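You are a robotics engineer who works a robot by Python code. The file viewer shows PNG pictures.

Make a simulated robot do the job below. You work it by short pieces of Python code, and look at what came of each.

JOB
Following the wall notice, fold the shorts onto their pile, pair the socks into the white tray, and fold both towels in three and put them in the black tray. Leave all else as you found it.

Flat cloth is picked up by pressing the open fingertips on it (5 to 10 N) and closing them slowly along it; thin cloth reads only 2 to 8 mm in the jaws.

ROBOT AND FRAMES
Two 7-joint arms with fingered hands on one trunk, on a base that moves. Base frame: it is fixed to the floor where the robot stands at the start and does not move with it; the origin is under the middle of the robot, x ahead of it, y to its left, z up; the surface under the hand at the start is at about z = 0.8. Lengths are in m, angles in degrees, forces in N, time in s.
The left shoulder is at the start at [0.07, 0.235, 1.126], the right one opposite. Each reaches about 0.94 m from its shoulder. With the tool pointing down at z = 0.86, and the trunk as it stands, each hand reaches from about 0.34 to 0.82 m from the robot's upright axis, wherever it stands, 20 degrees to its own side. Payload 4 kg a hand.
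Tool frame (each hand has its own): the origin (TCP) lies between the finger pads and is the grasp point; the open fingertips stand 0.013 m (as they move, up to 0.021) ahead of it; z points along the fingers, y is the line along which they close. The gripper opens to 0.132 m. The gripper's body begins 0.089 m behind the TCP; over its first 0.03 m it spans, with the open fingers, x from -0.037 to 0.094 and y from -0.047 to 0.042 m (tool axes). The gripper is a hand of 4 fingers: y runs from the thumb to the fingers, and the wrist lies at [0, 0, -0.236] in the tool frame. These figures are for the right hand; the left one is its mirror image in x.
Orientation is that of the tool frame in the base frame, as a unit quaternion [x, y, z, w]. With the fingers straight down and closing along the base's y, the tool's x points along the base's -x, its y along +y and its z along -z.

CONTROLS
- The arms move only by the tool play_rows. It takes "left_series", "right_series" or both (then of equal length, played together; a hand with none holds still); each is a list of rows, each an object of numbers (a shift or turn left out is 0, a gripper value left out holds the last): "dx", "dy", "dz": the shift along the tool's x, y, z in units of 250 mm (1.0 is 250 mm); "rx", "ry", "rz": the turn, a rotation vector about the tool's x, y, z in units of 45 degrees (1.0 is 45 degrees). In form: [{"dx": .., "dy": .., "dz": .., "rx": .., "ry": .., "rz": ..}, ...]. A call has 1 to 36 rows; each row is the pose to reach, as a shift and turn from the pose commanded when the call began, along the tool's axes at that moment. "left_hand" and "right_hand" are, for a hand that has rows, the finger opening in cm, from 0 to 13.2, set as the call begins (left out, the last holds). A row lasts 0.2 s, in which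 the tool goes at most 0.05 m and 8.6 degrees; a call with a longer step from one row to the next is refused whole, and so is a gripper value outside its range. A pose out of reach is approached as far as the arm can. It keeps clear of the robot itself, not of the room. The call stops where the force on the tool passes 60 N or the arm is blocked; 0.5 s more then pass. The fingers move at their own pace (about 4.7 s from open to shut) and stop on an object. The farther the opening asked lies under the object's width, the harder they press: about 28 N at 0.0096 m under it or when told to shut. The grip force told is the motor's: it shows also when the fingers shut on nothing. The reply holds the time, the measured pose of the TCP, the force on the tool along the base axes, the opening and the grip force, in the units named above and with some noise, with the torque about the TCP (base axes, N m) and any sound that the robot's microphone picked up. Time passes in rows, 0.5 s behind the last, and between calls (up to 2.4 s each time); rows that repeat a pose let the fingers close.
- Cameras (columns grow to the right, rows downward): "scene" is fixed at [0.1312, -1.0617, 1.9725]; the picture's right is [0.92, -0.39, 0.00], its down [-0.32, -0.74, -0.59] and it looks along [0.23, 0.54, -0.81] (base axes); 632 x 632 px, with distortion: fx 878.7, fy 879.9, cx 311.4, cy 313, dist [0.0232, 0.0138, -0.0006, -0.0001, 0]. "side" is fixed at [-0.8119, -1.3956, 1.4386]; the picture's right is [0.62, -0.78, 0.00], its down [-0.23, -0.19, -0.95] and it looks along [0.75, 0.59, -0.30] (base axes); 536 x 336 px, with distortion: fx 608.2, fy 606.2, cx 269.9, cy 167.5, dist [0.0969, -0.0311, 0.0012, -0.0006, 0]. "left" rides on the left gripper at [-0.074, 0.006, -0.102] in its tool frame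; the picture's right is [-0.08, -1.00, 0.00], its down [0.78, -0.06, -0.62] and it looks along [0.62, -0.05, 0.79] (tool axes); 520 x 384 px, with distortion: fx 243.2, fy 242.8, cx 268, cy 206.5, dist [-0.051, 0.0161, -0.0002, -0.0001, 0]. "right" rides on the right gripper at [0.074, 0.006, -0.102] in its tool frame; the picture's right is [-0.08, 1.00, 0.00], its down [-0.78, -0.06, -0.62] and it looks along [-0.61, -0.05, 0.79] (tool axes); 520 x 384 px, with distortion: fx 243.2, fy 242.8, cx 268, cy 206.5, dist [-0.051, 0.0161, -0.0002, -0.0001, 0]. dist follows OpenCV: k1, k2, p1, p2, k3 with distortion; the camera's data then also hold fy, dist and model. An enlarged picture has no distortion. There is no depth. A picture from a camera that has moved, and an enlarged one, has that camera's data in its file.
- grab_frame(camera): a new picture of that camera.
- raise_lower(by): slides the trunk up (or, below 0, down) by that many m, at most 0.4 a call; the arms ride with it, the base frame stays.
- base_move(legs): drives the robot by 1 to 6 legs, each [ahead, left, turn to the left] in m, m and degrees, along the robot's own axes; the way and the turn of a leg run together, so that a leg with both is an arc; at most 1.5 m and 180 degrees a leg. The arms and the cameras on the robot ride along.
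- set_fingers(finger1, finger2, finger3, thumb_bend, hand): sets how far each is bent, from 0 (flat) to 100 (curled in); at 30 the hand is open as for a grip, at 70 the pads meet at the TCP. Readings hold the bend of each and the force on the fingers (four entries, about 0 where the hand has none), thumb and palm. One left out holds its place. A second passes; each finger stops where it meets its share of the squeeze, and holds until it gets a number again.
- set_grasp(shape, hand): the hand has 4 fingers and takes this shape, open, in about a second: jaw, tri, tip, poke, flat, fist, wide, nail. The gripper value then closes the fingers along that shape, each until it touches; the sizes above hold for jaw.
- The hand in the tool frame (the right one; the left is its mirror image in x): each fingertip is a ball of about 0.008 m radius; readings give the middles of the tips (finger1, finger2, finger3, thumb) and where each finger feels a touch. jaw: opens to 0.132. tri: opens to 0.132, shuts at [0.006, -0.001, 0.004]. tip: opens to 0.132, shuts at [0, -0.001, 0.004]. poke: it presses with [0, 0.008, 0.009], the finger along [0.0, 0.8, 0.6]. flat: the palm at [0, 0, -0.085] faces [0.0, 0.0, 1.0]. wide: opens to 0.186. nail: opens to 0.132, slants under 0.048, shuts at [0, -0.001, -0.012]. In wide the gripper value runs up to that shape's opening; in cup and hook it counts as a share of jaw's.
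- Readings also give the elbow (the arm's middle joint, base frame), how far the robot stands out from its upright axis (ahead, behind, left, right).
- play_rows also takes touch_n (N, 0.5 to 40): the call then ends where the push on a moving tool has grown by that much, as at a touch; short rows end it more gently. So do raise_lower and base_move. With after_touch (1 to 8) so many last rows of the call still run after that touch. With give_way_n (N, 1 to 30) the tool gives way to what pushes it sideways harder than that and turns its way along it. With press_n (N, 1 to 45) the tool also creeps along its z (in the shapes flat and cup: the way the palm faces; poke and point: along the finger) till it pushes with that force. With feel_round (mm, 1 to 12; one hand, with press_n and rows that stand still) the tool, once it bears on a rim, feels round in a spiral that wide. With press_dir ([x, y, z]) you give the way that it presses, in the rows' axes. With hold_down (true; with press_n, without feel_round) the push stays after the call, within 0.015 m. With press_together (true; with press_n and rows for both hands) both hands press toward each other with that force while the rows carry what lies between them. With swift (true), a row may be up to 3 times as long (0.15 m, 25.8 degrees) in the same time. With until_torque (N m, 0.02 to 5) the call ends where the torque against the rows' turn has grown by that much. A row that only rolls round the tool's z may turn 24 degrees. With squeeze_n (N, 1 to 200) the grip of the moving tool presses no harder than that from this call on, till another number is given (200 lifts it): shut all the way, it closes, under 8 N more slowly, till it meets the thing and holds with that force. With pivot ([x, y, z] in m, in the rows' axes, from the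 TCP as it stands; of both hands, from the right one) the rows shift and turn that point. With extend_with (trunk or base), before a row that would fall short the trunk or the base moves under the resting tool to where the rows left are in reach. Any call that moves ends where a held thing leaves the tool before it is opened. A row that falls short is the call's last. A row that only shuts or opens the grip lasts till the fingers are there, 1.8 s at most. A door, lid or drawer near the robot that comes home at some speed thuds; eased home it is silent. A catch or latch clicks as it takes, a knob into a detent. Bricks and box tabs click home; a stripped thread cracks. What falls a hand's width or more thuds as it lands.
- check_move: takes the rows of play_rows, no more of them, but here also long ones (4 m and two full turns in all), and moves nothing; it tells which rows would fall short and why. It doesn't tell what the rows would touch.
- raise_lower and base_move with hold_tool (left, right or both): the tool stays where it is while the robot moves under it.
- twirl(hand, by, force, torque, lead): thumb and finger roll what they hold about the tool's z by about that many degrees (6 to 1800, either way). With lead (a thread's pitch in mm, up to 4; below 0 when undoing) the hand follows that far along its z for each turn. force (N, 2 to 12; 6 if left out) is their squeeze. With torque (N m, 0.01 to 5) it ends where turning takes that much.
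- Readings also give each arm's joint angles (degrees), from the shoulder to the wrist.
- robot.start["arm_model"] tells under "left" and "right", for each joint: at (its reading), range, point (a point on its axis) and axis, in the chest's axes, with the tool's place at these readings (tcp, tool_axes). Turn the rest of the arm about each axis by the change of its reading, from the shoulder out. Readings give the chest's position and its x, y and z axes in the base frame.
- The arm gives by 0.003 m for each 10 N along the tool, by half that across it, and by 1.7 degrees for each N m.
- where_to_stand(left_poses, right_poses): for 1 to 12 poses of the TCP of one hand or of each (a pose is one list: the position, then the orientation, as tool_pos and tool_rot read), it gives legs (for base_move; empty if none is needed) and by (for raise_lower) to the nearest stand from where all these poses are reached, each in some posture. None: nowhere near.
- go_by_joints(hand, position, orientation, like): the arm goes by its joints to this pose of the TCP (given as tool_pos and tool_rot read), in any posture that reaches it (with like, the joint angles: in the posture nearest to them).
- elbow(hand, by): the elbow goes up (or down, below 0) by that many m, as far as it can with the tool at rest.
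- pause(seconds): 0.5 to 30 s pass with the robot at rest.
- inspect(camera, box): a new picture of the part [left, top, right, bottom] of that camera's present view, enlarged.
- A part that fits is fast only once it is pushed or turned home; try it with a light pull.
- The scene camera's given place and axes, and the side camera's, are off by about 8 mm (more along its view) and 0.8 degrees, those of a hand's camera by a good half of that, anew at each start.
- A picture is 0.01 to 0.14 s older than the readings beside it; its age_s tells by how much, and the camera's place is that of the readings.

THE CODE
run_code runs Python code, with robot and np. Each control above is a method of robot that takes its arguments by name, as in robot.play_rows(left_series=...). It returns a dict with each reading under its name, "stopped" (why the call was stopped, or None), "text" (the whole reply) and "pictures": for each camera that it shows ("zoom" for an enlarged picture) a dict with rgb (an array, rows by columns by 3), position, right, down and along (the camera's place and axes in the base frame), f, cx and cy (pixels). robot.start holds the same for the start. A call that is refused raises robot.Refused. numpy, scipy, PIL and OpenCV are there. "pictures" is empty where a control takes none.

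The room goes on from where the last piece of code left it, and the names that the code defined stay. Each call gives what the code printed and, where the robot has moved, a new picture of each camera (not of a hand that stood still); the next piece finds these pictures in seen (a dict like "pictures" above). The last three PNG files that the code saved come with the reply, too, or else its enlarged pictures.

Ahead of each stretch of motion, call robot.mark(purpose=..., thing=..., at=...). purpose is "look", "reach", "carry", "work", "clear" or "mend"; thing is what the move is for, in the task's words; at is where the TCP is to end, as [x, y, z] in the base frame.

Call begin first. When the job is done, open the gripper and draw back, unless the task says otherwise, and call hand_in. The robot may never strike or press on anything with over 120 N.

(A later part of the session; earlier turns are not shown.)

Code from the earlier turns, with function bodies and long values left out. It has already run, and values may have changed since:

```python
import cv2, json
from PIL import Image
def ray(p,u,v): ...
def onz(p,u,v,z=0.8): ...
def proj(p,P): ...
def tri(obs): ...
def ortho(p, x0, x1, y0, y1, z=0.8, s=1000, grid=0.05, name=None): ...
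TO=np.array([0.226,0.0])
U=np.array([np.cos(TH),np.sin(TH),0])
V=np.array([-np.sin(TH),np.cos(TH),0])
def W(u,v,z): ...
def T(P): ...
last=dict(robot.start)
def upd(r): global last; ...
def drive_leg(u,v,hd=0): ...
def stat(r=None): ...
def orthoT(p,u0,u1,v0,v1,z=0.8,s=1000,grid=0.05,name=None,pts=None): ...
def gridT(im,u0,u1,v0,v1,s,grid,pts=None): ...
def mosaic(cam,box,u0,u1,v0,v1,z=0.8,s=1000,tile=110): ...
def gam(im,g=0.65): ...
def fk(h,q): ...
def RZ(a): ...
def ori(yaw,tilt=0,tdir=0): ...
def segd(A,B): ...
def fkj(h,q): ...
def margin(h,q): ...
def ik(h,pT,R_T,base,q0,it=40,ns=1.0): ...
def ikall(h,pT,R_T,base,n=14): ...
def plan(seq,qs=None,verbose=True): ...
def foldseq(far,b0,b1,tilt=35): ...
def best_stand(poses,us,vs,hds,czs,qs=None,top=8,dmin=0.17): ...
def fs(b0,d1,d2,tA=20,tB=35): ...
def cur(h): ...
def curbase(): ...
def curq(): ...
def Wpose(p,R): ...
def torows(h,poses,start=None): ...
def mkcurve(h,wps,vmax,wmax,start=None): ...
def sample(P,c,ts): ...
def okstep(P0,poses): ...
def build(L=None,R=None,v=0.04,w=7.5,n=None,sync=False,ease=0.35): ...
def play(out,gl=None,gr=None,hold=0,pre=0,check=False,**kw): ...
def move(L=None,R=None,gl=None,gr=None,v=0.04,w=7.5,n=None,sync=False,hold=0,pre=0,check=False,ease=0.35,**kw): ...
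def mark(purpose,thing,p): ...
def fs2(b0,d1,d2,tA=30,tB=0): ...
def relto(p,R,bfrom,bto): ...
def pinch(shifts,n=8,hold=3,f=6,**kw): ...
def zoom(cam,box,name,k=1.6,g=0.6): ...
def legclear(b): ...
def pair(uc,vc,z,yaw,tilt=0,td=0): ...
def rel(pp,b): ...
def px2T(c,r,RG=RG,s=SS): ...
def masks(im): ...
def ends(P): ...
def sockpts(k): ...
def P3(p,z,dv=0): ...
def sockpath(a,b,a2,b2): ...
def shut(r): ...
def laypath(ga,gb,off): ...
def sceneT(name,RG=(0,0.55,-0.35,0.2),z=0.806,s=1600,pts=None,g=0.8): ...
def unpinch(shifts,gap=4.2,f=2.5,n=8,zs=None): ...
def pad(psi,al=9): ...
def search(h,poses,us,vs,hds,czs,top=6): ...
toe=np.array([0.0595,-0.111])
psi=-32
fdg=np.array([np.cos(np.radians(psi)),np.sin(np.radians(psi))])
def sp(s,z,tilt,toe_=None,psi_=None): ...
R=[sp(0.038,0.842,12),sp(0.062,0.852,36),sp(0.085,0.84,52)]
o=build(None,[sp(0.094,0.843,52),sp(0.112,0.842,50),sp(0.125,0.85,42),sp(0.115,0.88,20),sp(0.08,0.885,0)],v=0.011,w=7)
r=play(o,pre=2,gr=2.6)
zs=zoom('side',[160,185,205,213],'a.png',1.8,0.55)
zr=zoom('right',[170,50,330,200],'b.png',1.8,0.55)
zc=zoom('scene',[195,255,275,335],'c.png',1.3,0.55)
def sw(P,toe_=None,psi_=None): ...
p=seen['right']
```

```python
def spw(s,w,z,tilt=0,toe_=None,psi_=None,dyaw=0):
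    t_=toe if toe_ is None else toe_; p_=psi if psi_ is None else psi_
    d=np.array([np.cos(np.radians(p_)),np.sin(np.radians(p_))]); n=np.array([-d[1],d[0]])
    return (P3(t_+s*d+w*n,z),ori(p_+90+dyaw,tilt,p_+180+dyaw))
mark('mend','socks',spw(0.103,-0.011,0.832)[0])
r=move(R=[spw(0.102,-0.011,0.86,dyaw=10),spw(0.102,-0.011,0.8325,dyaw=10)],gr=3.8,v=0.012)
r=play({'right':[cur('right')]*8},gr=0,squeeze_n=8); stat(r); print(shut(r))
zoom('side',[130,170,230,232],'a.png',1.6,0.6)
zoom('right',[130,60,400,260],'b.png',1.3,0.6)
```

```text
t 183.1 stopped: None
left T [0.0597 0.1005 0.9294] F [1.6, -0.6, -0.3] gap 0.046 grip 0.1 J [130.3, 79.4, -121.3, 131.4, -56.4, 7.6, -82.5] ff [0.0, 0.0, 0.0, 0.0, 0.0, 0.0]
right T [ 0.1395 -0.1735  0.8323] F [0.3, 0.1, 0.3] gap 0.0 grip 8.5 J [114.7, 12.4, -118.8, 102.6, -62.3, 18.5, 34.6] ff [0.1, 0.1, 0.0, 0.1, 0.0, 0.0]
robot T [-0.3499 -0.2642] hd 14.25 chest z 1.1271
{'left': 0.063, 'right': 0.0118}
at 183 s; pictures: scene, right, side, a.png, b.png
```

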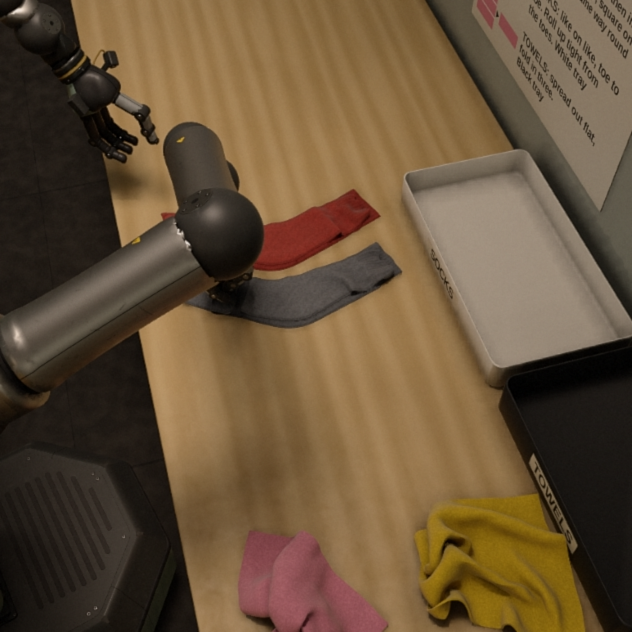

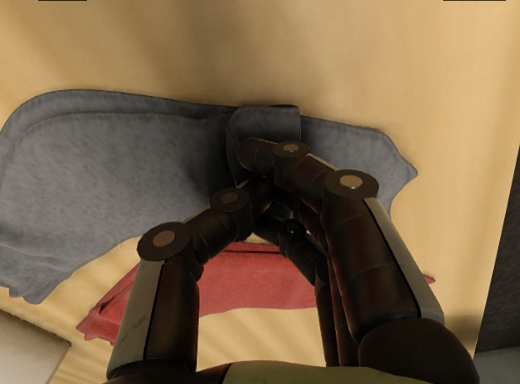

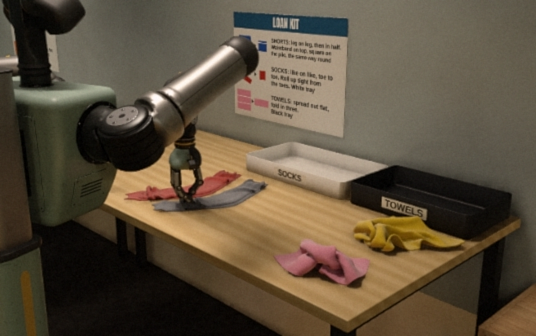

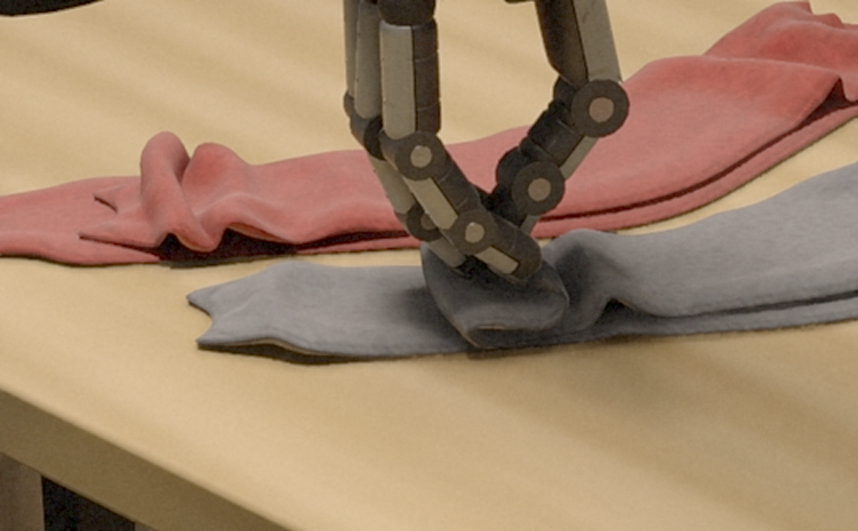

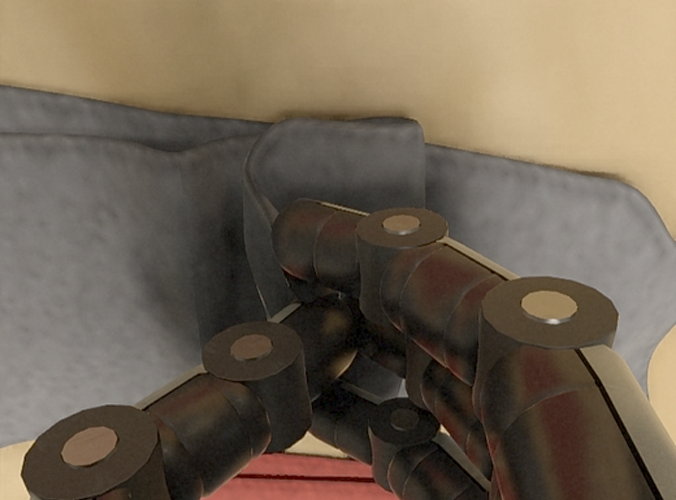

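```python
print(last['right_fingertips'],last['right_bend'])
R=[spw(0.07,-0.008,0.845,-10,dyaw=6),spw(0.03,-0.004,0.84,-25,dyaw=0)]
mark('mend','socks',R[-1][0])
r=move(R=R,v=0.012,w=5); stat(r); print(shut(r))
zoom('side',[130,170,230,232],'a.png',1.6,0.6)
```

```text
[[0.023, -0.0051, 0.0032], [-0.0009, 0.0059, 0.0077], [-0.0226, -0.0056, 0.0031], [0.0005, -0.0048, 0.0028]] [75.0, 70.0, 75.0, 70.0]
t 185.0 stopped: None
left T [0.0599 0.1005 0.9293] F [1.5, -0.8, -0.1] gap 0.046 grip 0.0 J [130.2, 79.1, -121.3, 131.4, -56.3, 7.5, -82.3] ff [0.0, 0.0, 0.1, 0.0, 0.0, 0.0]
right T [ 0.0831 -0.1302  0.8403] F [0.5, -0.1, 0.3] gap 0.0 grip 3.0 J [120.9, -14.4, -117.5, 104.6, -73.6, 12.5, 68.5] ff [0.0, 0.0, 0.0, 0.1, 0.0, 0.1]
robot T [-0.3499 -0.2642] hd 14.25 chest z 1.1274
{'left': 0.063, 'right': 0.015}
at 185 s; pictures: scene, right, side, a.png
```

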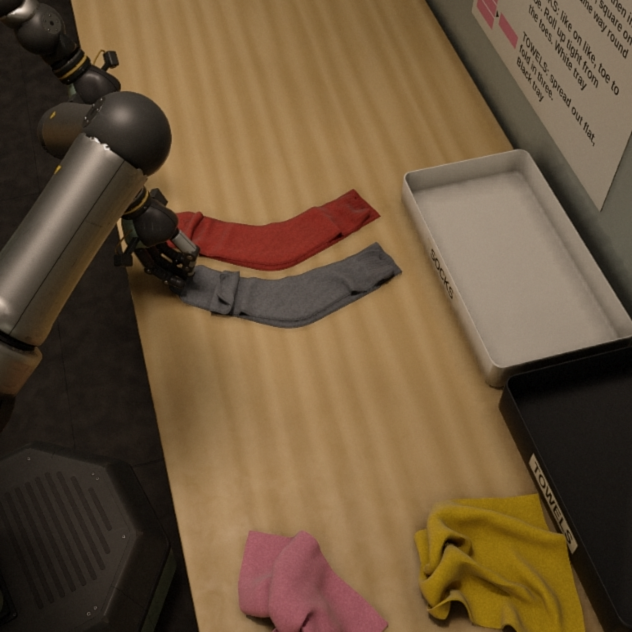

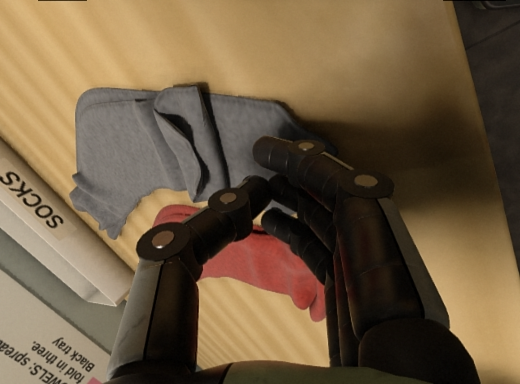

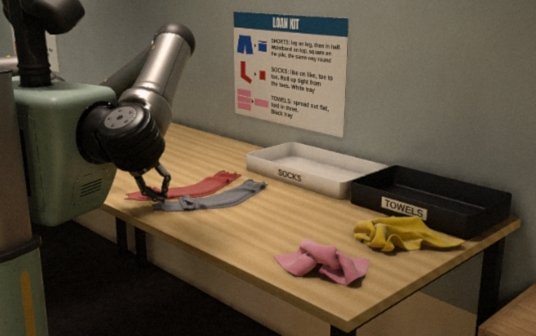

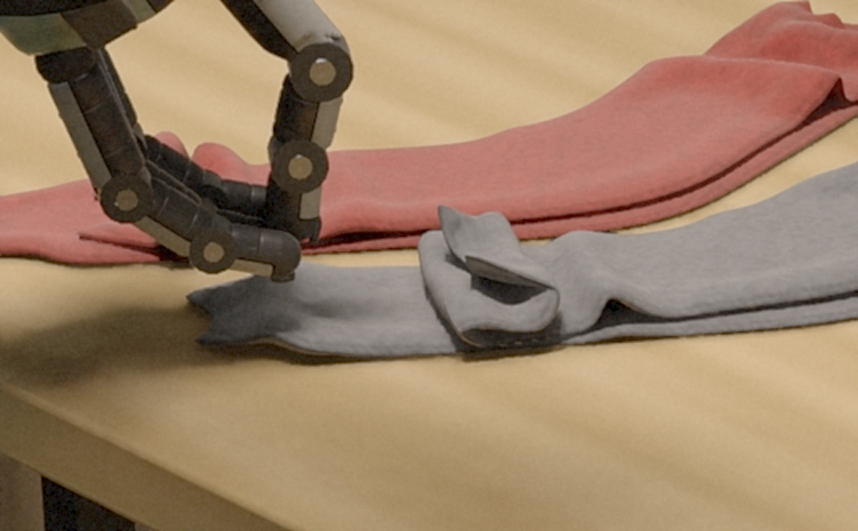

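```python
def scoop(sf,w,zf,tilt,gap,dyaw=0):
    # TCP pose that puts the middle fingertip's centre at (sf,w,zf); tilt<0 = pointing forward
    p,Rm=spw(sf,w,zf,tilt,dyaw=dyaw); return (p-Rm@np.array([0,gap/2+0.008,0.005]),Rm)
for tl in(-42,-36,-30,-25):
    R=[scoop(0.06,-0.009,0.823,tl,0.03,8),scoop(0.104,-0.011,0.821,tl,0.03,8)]
    t=move(R=R,check=True); print(tl,t[:120])
    if t.startswith('every'): break
mark('mend','socks',R[-1][0])
r=move(R=R,gr=3.0,v=0.009,w=5); stat(r)
zoom('side',[130,170,230,232],'a.png',1.6,0.6)
zoom('right',[130,60,400,260],'b.png',1.6,0.6)
```

```text
-42 every row is in reach
right fingertips at the last pose, as now bent (base frame): [[0.35, -0.218, 0.835], [0.359, -0.19
t 187.5 stopped: None
left T [0.0598 0.1005 0.9294] F [1.6, -0.8, -0.3] gap 0.046 grip 0.0 J [130.2, 79.2, -121.3, 131.4, -56.3, 7.5, -82.4] ff [0.0, 0.0, 0.0, 0.0, 0.0, 0.0]
right T [ 0.1543 -0.1808  0.8395] F [0.4, 0.0, 0.8] gap 0.0302 grip 0.1 J [121.3, -16.7, -127.0, 108.7, -76.9, -0.9, 65.1] ff [0.1, 0.1, 0.0, 0.0, 0.0, 0.1]
robot T [-0.3499 -0.2642] hd 14.25 chest z 1.1276
at 188 s; pictures: scene, right, side, a.png, b.png
```

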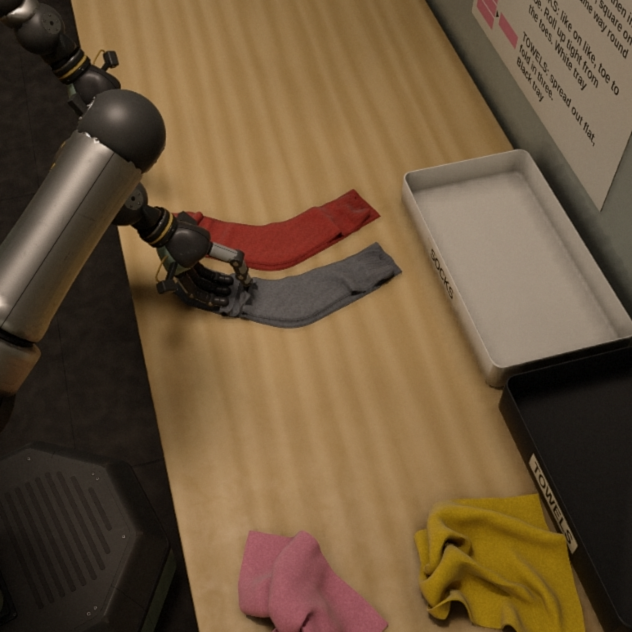

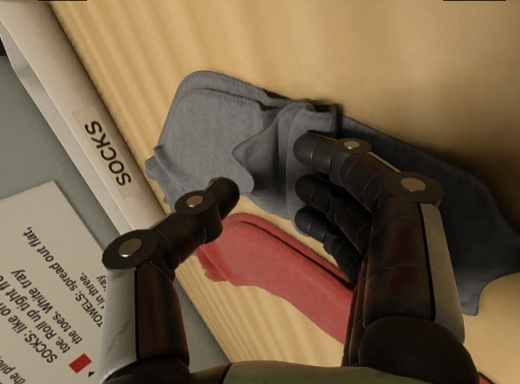

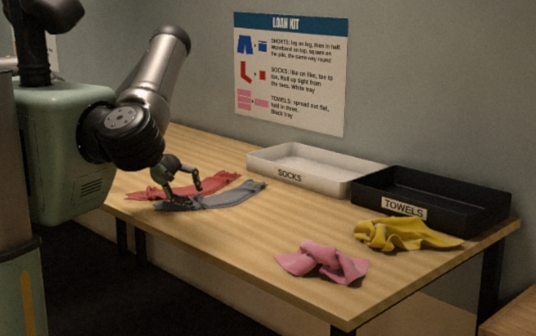

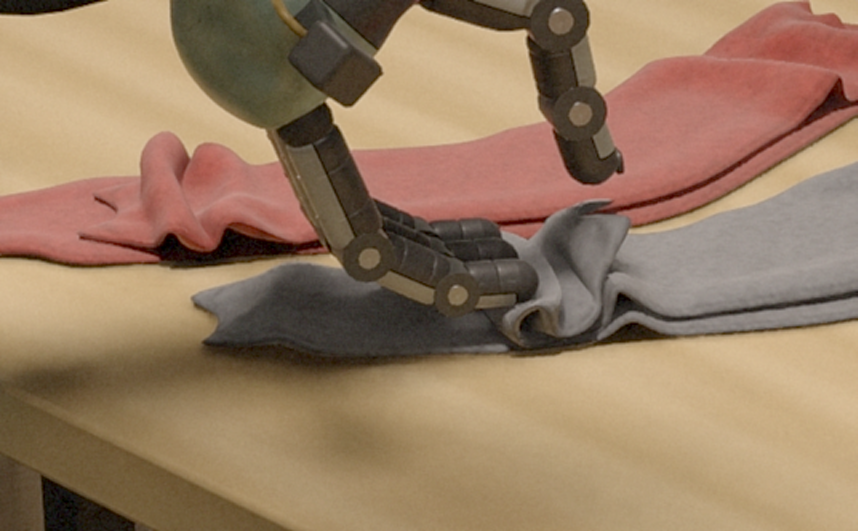

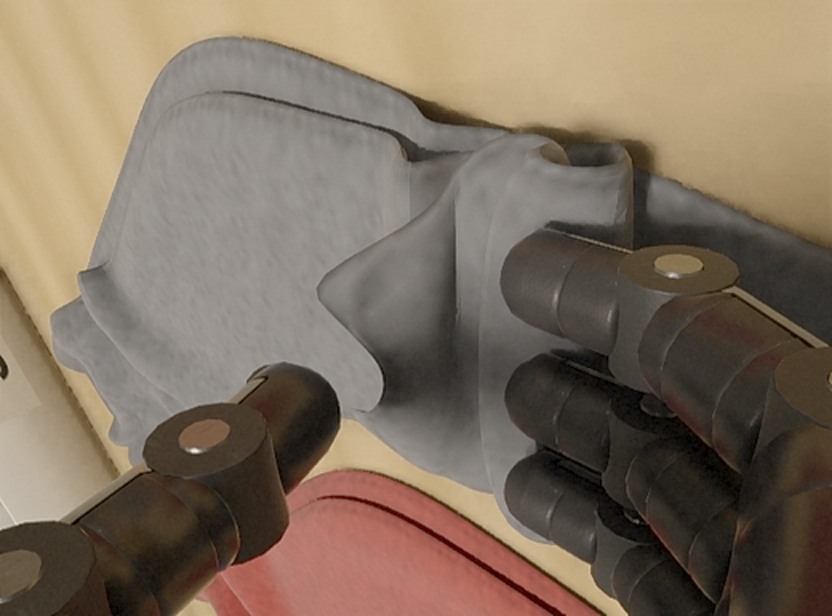

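```python
zs=robot.inspect(camera='side',box=[130,170,230,232])['pictures']['zoom']; zr=robot.inspect(camera='right',box=[130,60,400,260])['pictures']['zoom']
for a1,a3 in(((320,290),(610,203)),((455,200),(612,250)),((540,140),(565,333))):
    X,e=tri([(zr,a1[0]/1.6,a1[1]/1.6),(zs,a3[0]/1.6,a3[1]/1.6)]); print(sw(T(X))+[0.004,0,0],np.round(e,4))
```

```text
[ 0.1318 -0.0362  0.8479] [0.0029 0.0029]
[ 0.1281 -0.0442  0.8298] [0.0022 0.0022]
[ 0.1171 -0.0517  0.8101] [0.0063 0.0063]
at 188 s; pictures: 317_zoom.png, 318_zoom.png
```

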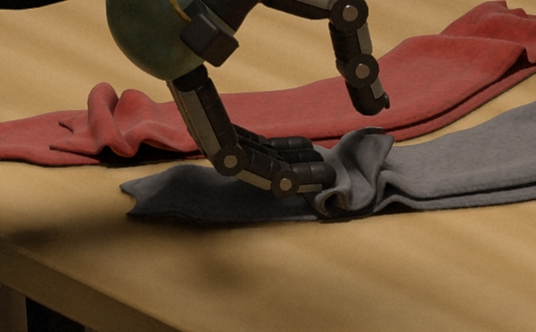

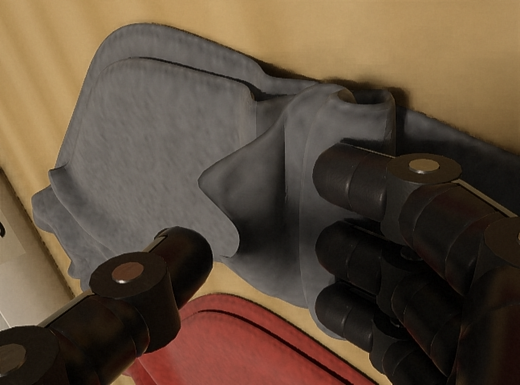

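```python
R=[scoop(0.102,-0.011,0.823,-38,0.04,6),scoop(0.102,-0.011,0.824,-20,0.04,4),scoop(0.102,-0.011,0.823,0,0.04,3)]
mark('mend','socks',R[-1][0])
r=move(R=R,gr=4.0,v=0.01,w=6)
zoom('side',[130,170,230,232],'a.png',1.6,0.6)
p,Rm=cur('right')
r=play({'right':[(p+P3(-0.007*fdg,0)*min(1,(i+1)/7),Rm) for i in range(9)]},gr=0,squeeze_n=10); stat(r); print(shut(r),r['right_fingertips'])
zoom('side',[130,170,230,232],'b.png',1.6,0.6)
zoom('right',[130,60,400,260],'c.png',1.6,0.6)
```

```text
t 194.3 stopped: None
left T [0.0597 0.1005 0.9294] F [1.5, -0.8, -0.2] gap 0.046 grip 0.0 J [130.3, 79.4, -121.3, 131.4, -56.4, 7.6, -82.5] ff [0.1, 0.0, 0.1, 0.0, 0.0, 0.0]
right T [ 0.1589 -0.1845  0.8283] F [0.5, -0.3, 0.6] gap 0.0 grip 9.8 J [116.5, 12.5, -123.2, 101.3, -58.8, 19.8, 40.2] ff [0.0, 0.0, 0.0, 0.1, 0.0, 0.1]
robot T [-0.3499 -0.2642] hd 14.25 chest z 1.1267
{'left': 0.063, 'right': 0.018} [[0.023, -0.0039, 0.0033], [0.0, 0.013, 0.0056], [-0.0234, -0.0051, 0.0021], [0.0001, -0.0049, 0.0036]]
at 194 s; pictures: scene, right, side, a.png, b.png, c.png
```

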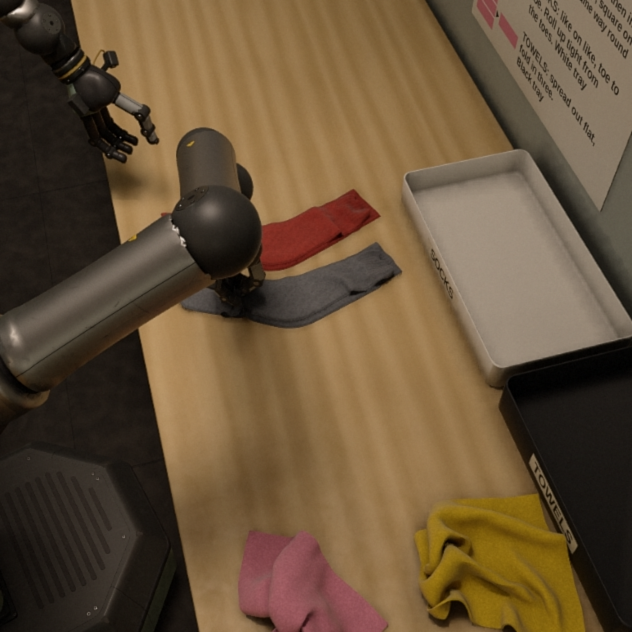

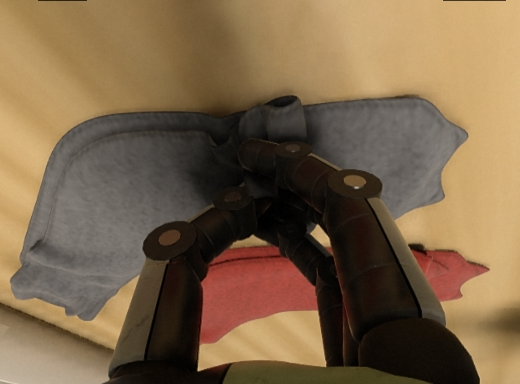

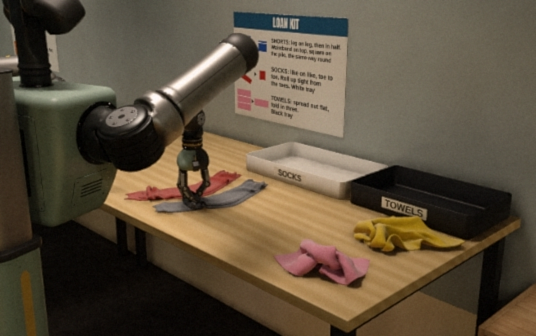

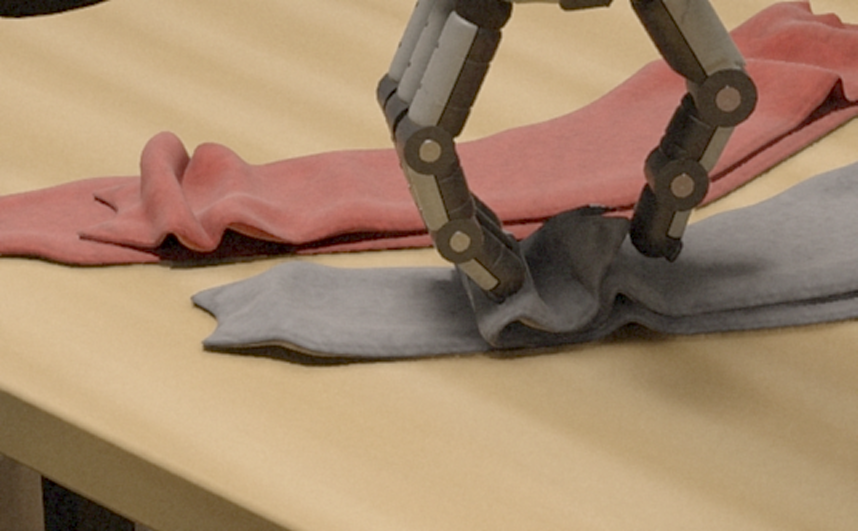

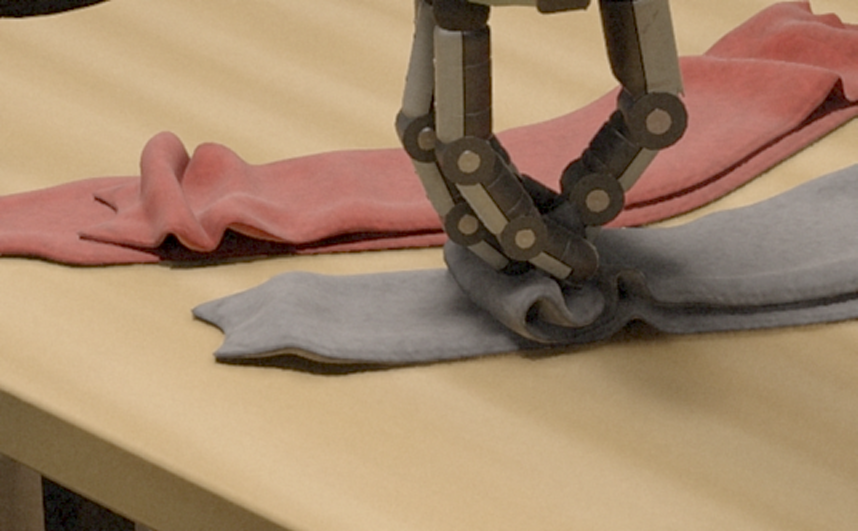

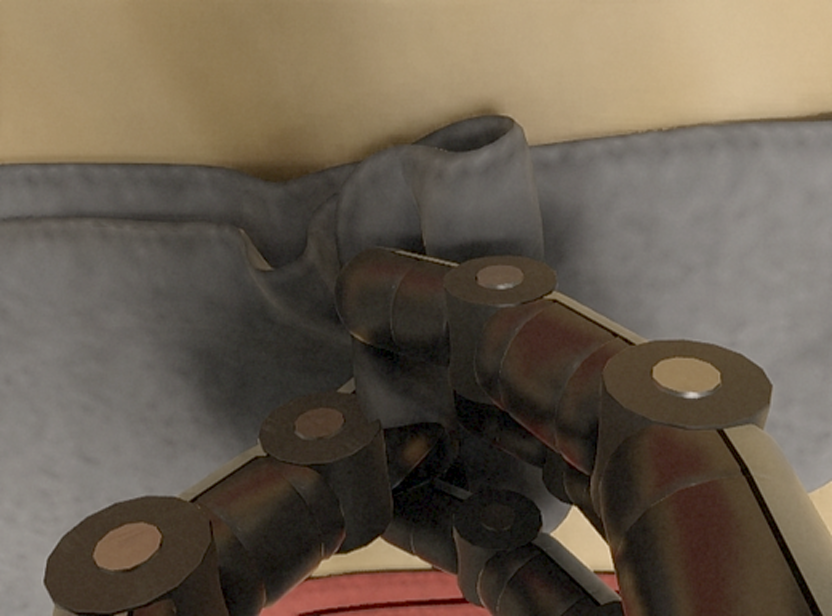

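```python
p=seen['right']; sA,sB=[sw(T(onz(p,u,v,0.803))) for u,v in((467,135),(443,198))]; print(sA,sB)
m=(sA+sB)/2
R=[spw(0.10,-0.011,0.85,-8,dyaw=3),spw(m[0]+0.055,m[1],0.85,-20,dyaw=3),spw(m[0]+0.028,m[1],0.838,-30,dyaw=3)]
mark('mend','socks',R[-1][0])
r=move(R=R,v=0.012,w=5); stat(r); print(shut(r))
zoom('side',[130,170,230,232],'a.png',1.6,0.6)
```

```text
[ 0.0138 -0.0316  0.803 ] [0.0096 0.0113 0.803 ]
t 196.3 stopped: None
left T [0.0597 0.1005 0.9295] F [1.3, -0.7, -0.7] gap 0.046 grip 0.1 J [130.3, 79.1, -121.2, 131.4, -56.4, 7.6, -82.2] ff [0.0, 0.0, 0.0, 0.1, 0.0, 0.1]
right T [ 0.087  -0.1412  0.838 ] F [0.5, -0.4, 0.3] gap 0.0 grip 10.1 J [121.9, -16.3, -118.9, 107.4, -74.5, 9.3, 69.2] ff [0.1, 0.0, 0.1, 0.0, 0.1, 0.0]
robot T [-0.3499 -0.2642] hd 14.25 chest z 1.1264
{'left': 0.063, 'right': 0.0185}
at 196 s; pictures: scene, right, side, a.png
```

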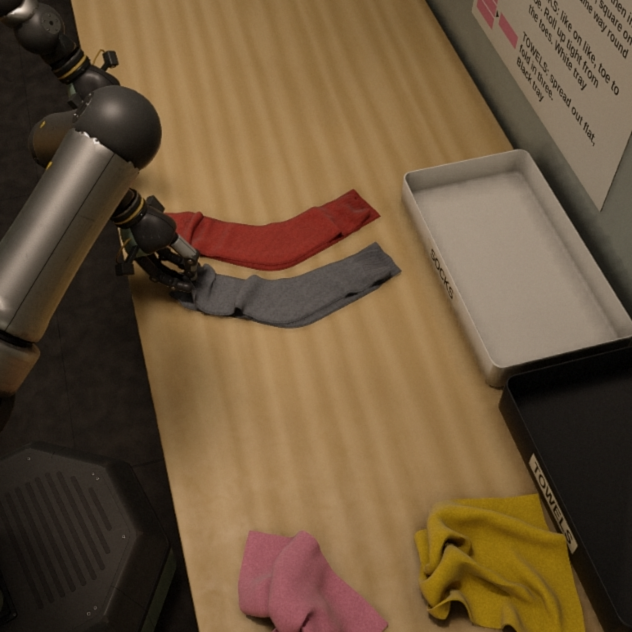

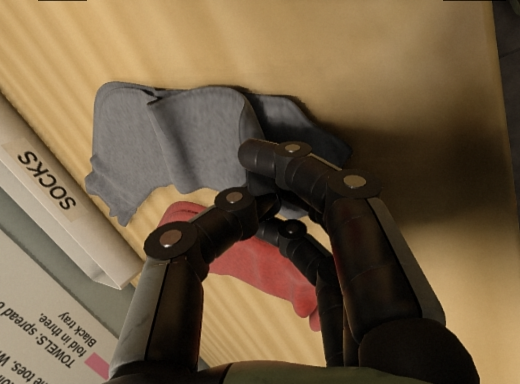

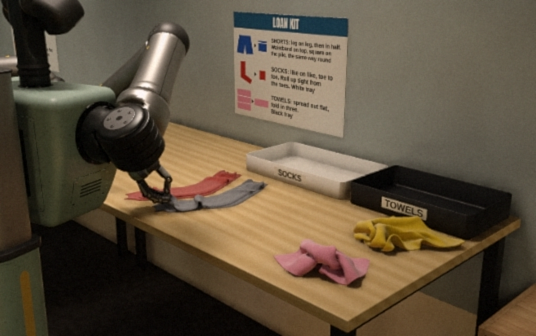

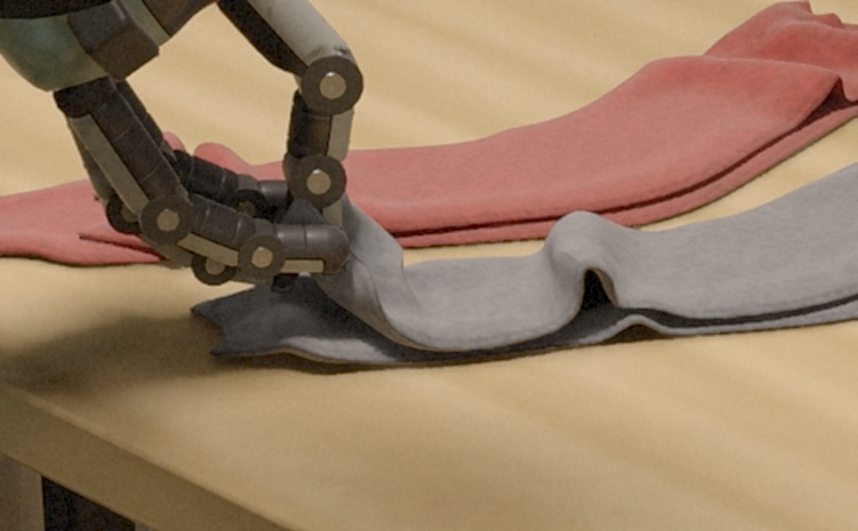

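```python
mark('mend','socks',spw(0.02,-0.01,0.834)[0])
r=move(R=[spw(0.02,-0.01,0.834,-28,dyaw=3)],v=0.008,w=5)
o=build(None,[spw(0.008,-0.01,0.835,-24,dyaw=3),spw(-0.018,-0.01,0.833,-12,dyaw=3),spw(-0.02,-0.01,0.855,0,dyaw=3),spw(0.04,-0.01,0.862,0,dyaw=3)],v=0.011,w=6)
t=play(o,check=True); print(t[:200])
r=play(o,pre=3,gr=3.6); stat(r)
zoom('side',[130,170,230,232],'a.png',1.6,0.6)
p=robot.grab_frame(camera='right')['pictures']['right']
def orthoS(p,s0,s1,w0,w1,z=0.806,k=3000,name='b.png',toe_=None,psi_=None,g=0.6,marks=()):
    t_=toe if toe_ is None else toe_; p_=np.radians(psi if psi_ is None else psi_)
    d=np.array([np.cos(p_),np.sin(p_)]); n=np.array([-d[1],d[0]])
    Wd=int((s1-s0)*k);H=int((w1-w0)*k)
    ss,ww=np.meshgrid(s0+(np.arange(Wd)+.5)/k,w1-(np.arange(H)+.5)/k)
    q=t_+ss.reshape(-1,1)*d+ww.reshape(-1,1)*n
    P=np.array([TO[0],TO[1],z])+q[:,:1]*U+q[:,1:]*V
    uv=proj(p,P).astype(np.float32)
    im=gam(cv2.remap(np.ascontiguousarray(p['rgb']),uv[:,0].reshape(H,Wd),uv[:,1].reshape(H,Wd),cv2.INTER_CUBIC),g); ov=im.copy()
    S=np.arange(np.ceil(s0/.02-1e-6)*.02,s1,.02);Ww=np.arange(np.ceil(w0/.02-1e-6)*.02,w1,.02)
    for x in S: cv2.line(ov,(int((x-s0)*k),0),(int((x-s0)*k),H),(255,255,255),1)
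    for y in Ww: cv2.line(ov,(0,int((w1-y)*k)),(Wd,int((w1-y)*k)),(255,255,255),1)
    im=cv2.addWeighted(im,0.8,ov,0.2,0)
    for x in S: cv2.putText(im,'%.2f'%x,(int((x-s0)*k)+2,12),0,0.4,(0,255,255),1)
    for y in Ww: cv2.putText(im,'%.2f'%y,(2,int((w1-y)*k)-2),0,0.4,(0,255,255),1)
    for a_,b_ in marks: cv2.circle(im,(int((a_-s0)*k),int((w1-b_)*k)),3,(0,255,0),-1)
    Image.fromarray(im).save(name)
orthoS(p,-0.04,0.26,-0.08,0.08)
```

```text
every row is in reach
right fingertips at the last pose, as now bent (base frame): [[0.289, -0.171, 0.859], [0.287, -0.142, 0.855], [0.315, -0.134, 0.86], [0.3, -0.151, 0.859]]
t 201.2 stopped: None
left T [0.0599 0.1002 0.9294] F [1.6, -0.6, 0.0] gap 0.046 grip 0.2 J [130.2, 79.3, -121.3, 131.4, -56.3, 7.6, -82.5] ff [0.0, 0.0, 0.0, 0.0, 0.0, 0.0]
right T [ 0.0877 -0.1413  0.8615] F [0.2, 0.1, 0.3] gap 0.0356 grip 0.0 J [118.0, 7.9, -113.9, 107.0, -63.1, 20.7, 51.3] ff [0.0, 0.0, 0.0, 0.0, 0.0, 0.0]
robot T [-0.3499 -0.2642] hd 14.25 chest z 1.1272
at 201 s; pictures: scene, right, side, a.png, b.png
```

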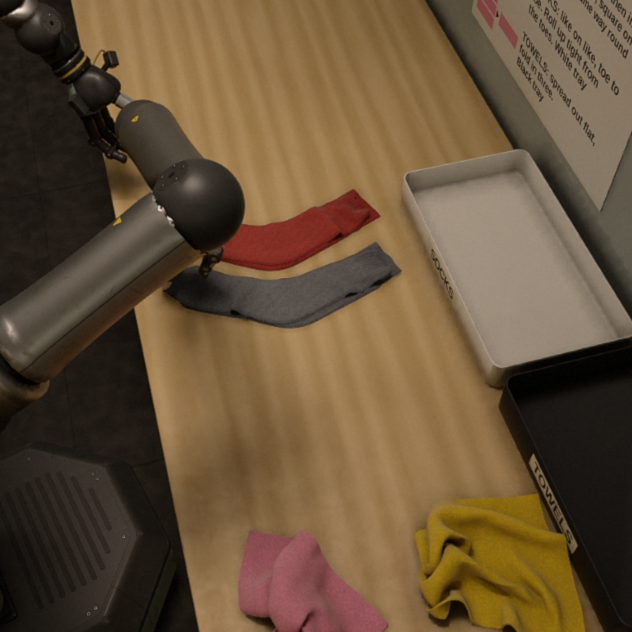

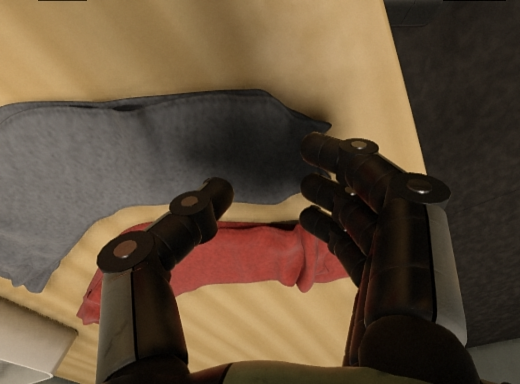

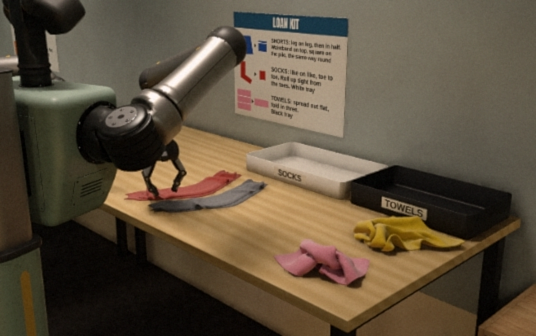

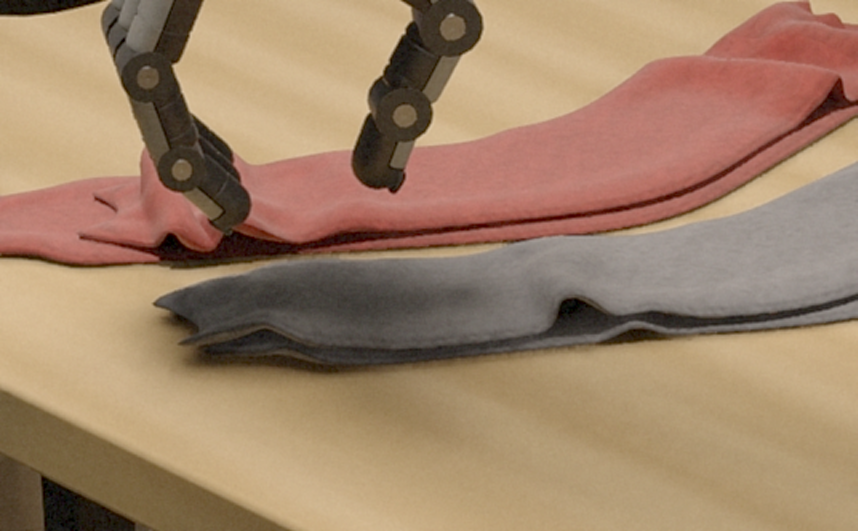

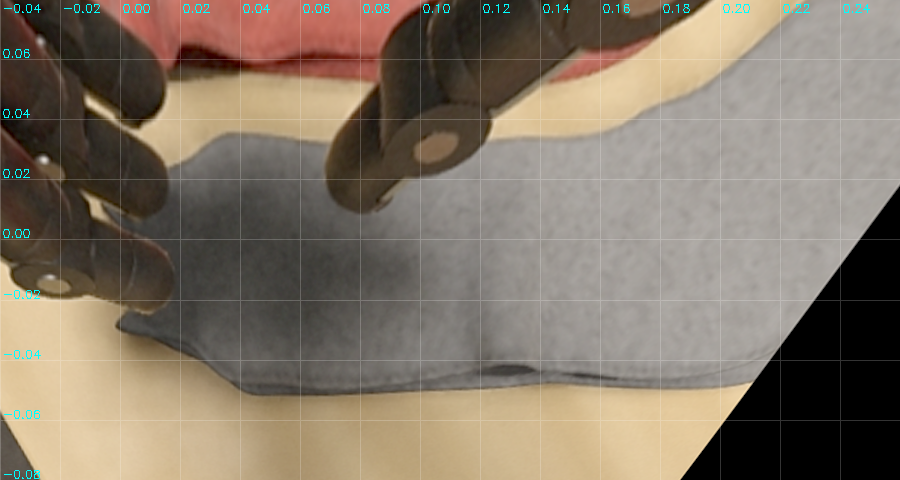

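```python
toe=toe+(-0.009)*np.array([-fdg[1],fdg[0]]); psi=-31; fdg=np.array([np.cos(np.radians(psi)),np.sin(np.radians(psi))])
mark('reach','socks',sp(0.02,0.815,0)[0])
r=move(R=[sp(0.02,0.84,0),sp(0.02,0.82,0)],gr=4.0,v=0.012)
r=play({'right':[cur('right')]*4},press_n=6)
zoom('side',[130,170,230,232],'a.png',1.4,0.6)
mark('work','socks',sp(0.034,0.815,0)[0])
r=pinch({'right':P3(0.014*fdg,0)},n=7,hold=2,f=6,squeeze_n=10); stat(r); print(shut(r))
zoom('right',[130,60,400,260],'b.png',1.4,0.6)
zoom('side',[130,170,230,232],'c.png',1.4,0.6)
```

```text
t 206.5 stopped: None
left T [0.06   0.1003 0.9296] F [1.7, -0.7, -0.3] gap 0.046 grip 0.1 J [130.1, 79.2, -121.4, 131.3, -56.2, 7.5, -82.5] ff [0.0, 0.1, 0.0, 0.0, 0.0, 0.0]
right T [ 0.0842 -0.1355  0.8172] F [1.0, -0.7, 5.4] gap 0.0 grip 10.1 J [113.1, 5.7, -116.5, 105.7, -60.9, 15.7, 53.7] ff [0.0, 0.0, 0.0, 0.0, 0.0, 0.0]
robot T [-0.3499 -0.2642] hd 14.25 chest z 1.1283
{'left': 0.063, 'right': 0.0207}
at 207 s; pictures: scene, right, side, a.png, b.png, c.png
```

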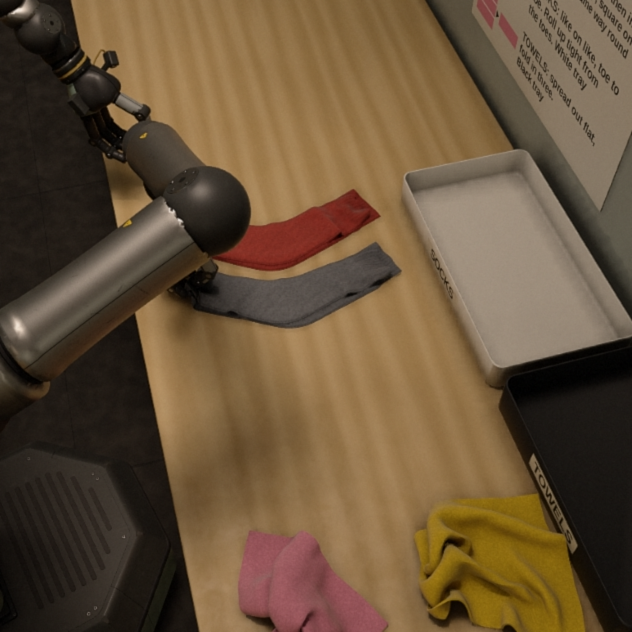

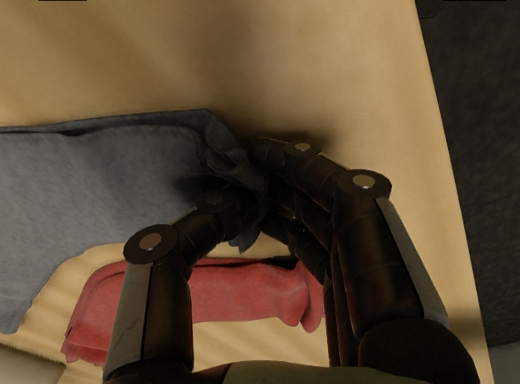

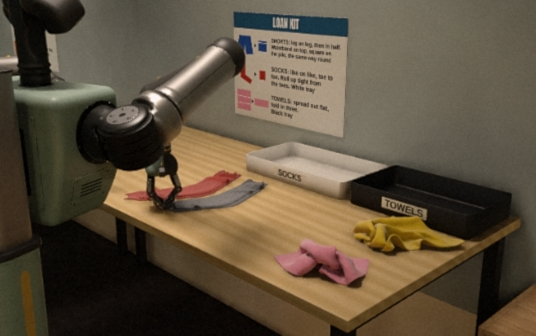

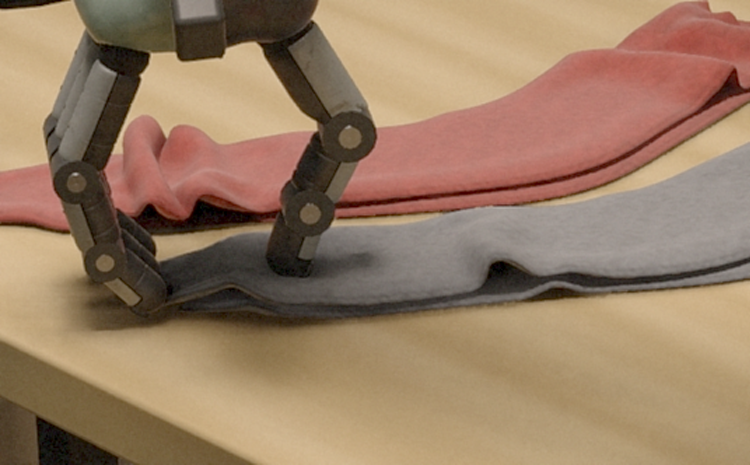

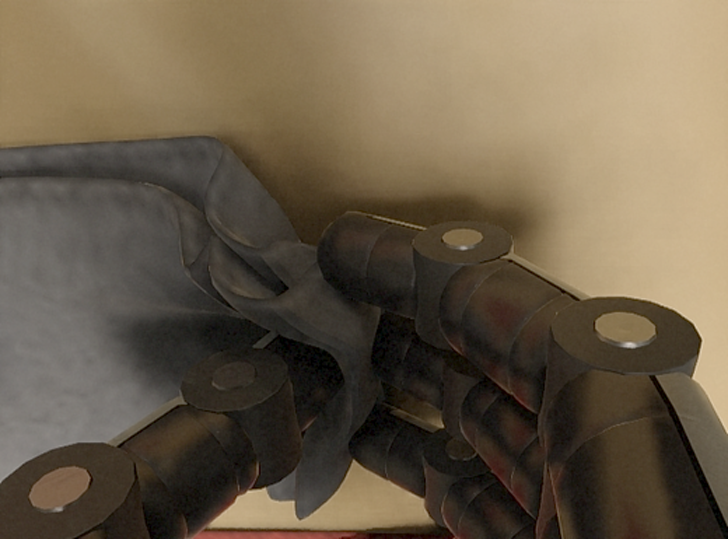

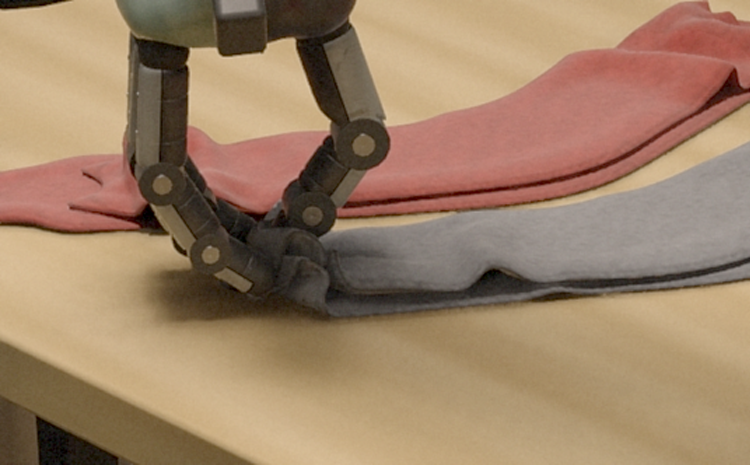

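```python
R=[sp(0.043,0.845,10),sp(0.075,0.862,32),sp(0.108,0.852,50),sp(0.122,0.838,55)]
mark('work','socks',R[-1][0])
r=move(R=R,v=0.012,w=6); stat(r); print(shut(r))
zoom('side',[130,160,230,222],'a.png',1.6,0.6)
o=build(None,[sp(0.130,0.841,55),sp(0.152,0.839,52),sp(0.172,0.842,46),sp(0.165,0.875,25),sp(0.10,0.885,0)],v=0.012,w=7)
mark('clear','socks',sp(0.10,0.885,0)[0])
r=play(o,pre=2,gr=2.6); stat(r)
zoom('side',[130,170,230,232],'b.png',1.6,0.6)
orthoS(robot.grab_frame(camera='right')['pictures']['right'],-0.0,0.28,-0.08,0.08,z=0.812,name='c.png')
```

```text
t 209.2 stopped: None
left T [0.0601 0.1008 0.9297] F [1.5, -0.6, -0.3] gap 0.046 grip 0.0 J [130.2, 79.5, -121.4, 131.4, -56.3, 7.5, -82.6] ff [0.0, 0.1, 0.0, 0.1, 0.1, 0.0]
right T [ 0.1596 -0.1816  0.8358] F [0.4, 0.2, 0.4] gap 0.0 grip 10.3 J [97.9, 20.6, -123.8, 68.6, -49.4, 72.2, 15.9] ff [0.1, 0.0, 0.0, 0.0, 0.0, 0.0]
robot T [-0.3499 -0.2642] hd 14.25 chest z 1.1281
{'left': 0.063, 'right': 0.0213}
t 213.7 stopped: None
left T [0.0597 0.1005 0.9299] F [1.6, -0.7, 0.0] gap 0.046 grip 0.1 J [130.3, 79.3, -121.3, 131.4, -56.4, 7.7, -82.4] ff [0.0, 0.0, 0.0, 0.0, 0.0, 0.0]
right T [ 0.1399 -0.1704  0.8852] F [0.2, 0.1, 0.3] gap 0.0254 grip 0.0 J [122.6, 11.9, -119.5, 103.3, -61.0, 25.9, 45.4] ff [0.1, 0.1, 0.0, 0.1, 0.0, 0.1]
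robot T [-0.3499 -0.2642] hd 14.25 chest z 1.1266
at 214 s; pictures: scene, right, side, a.png, b.png, c.png
```

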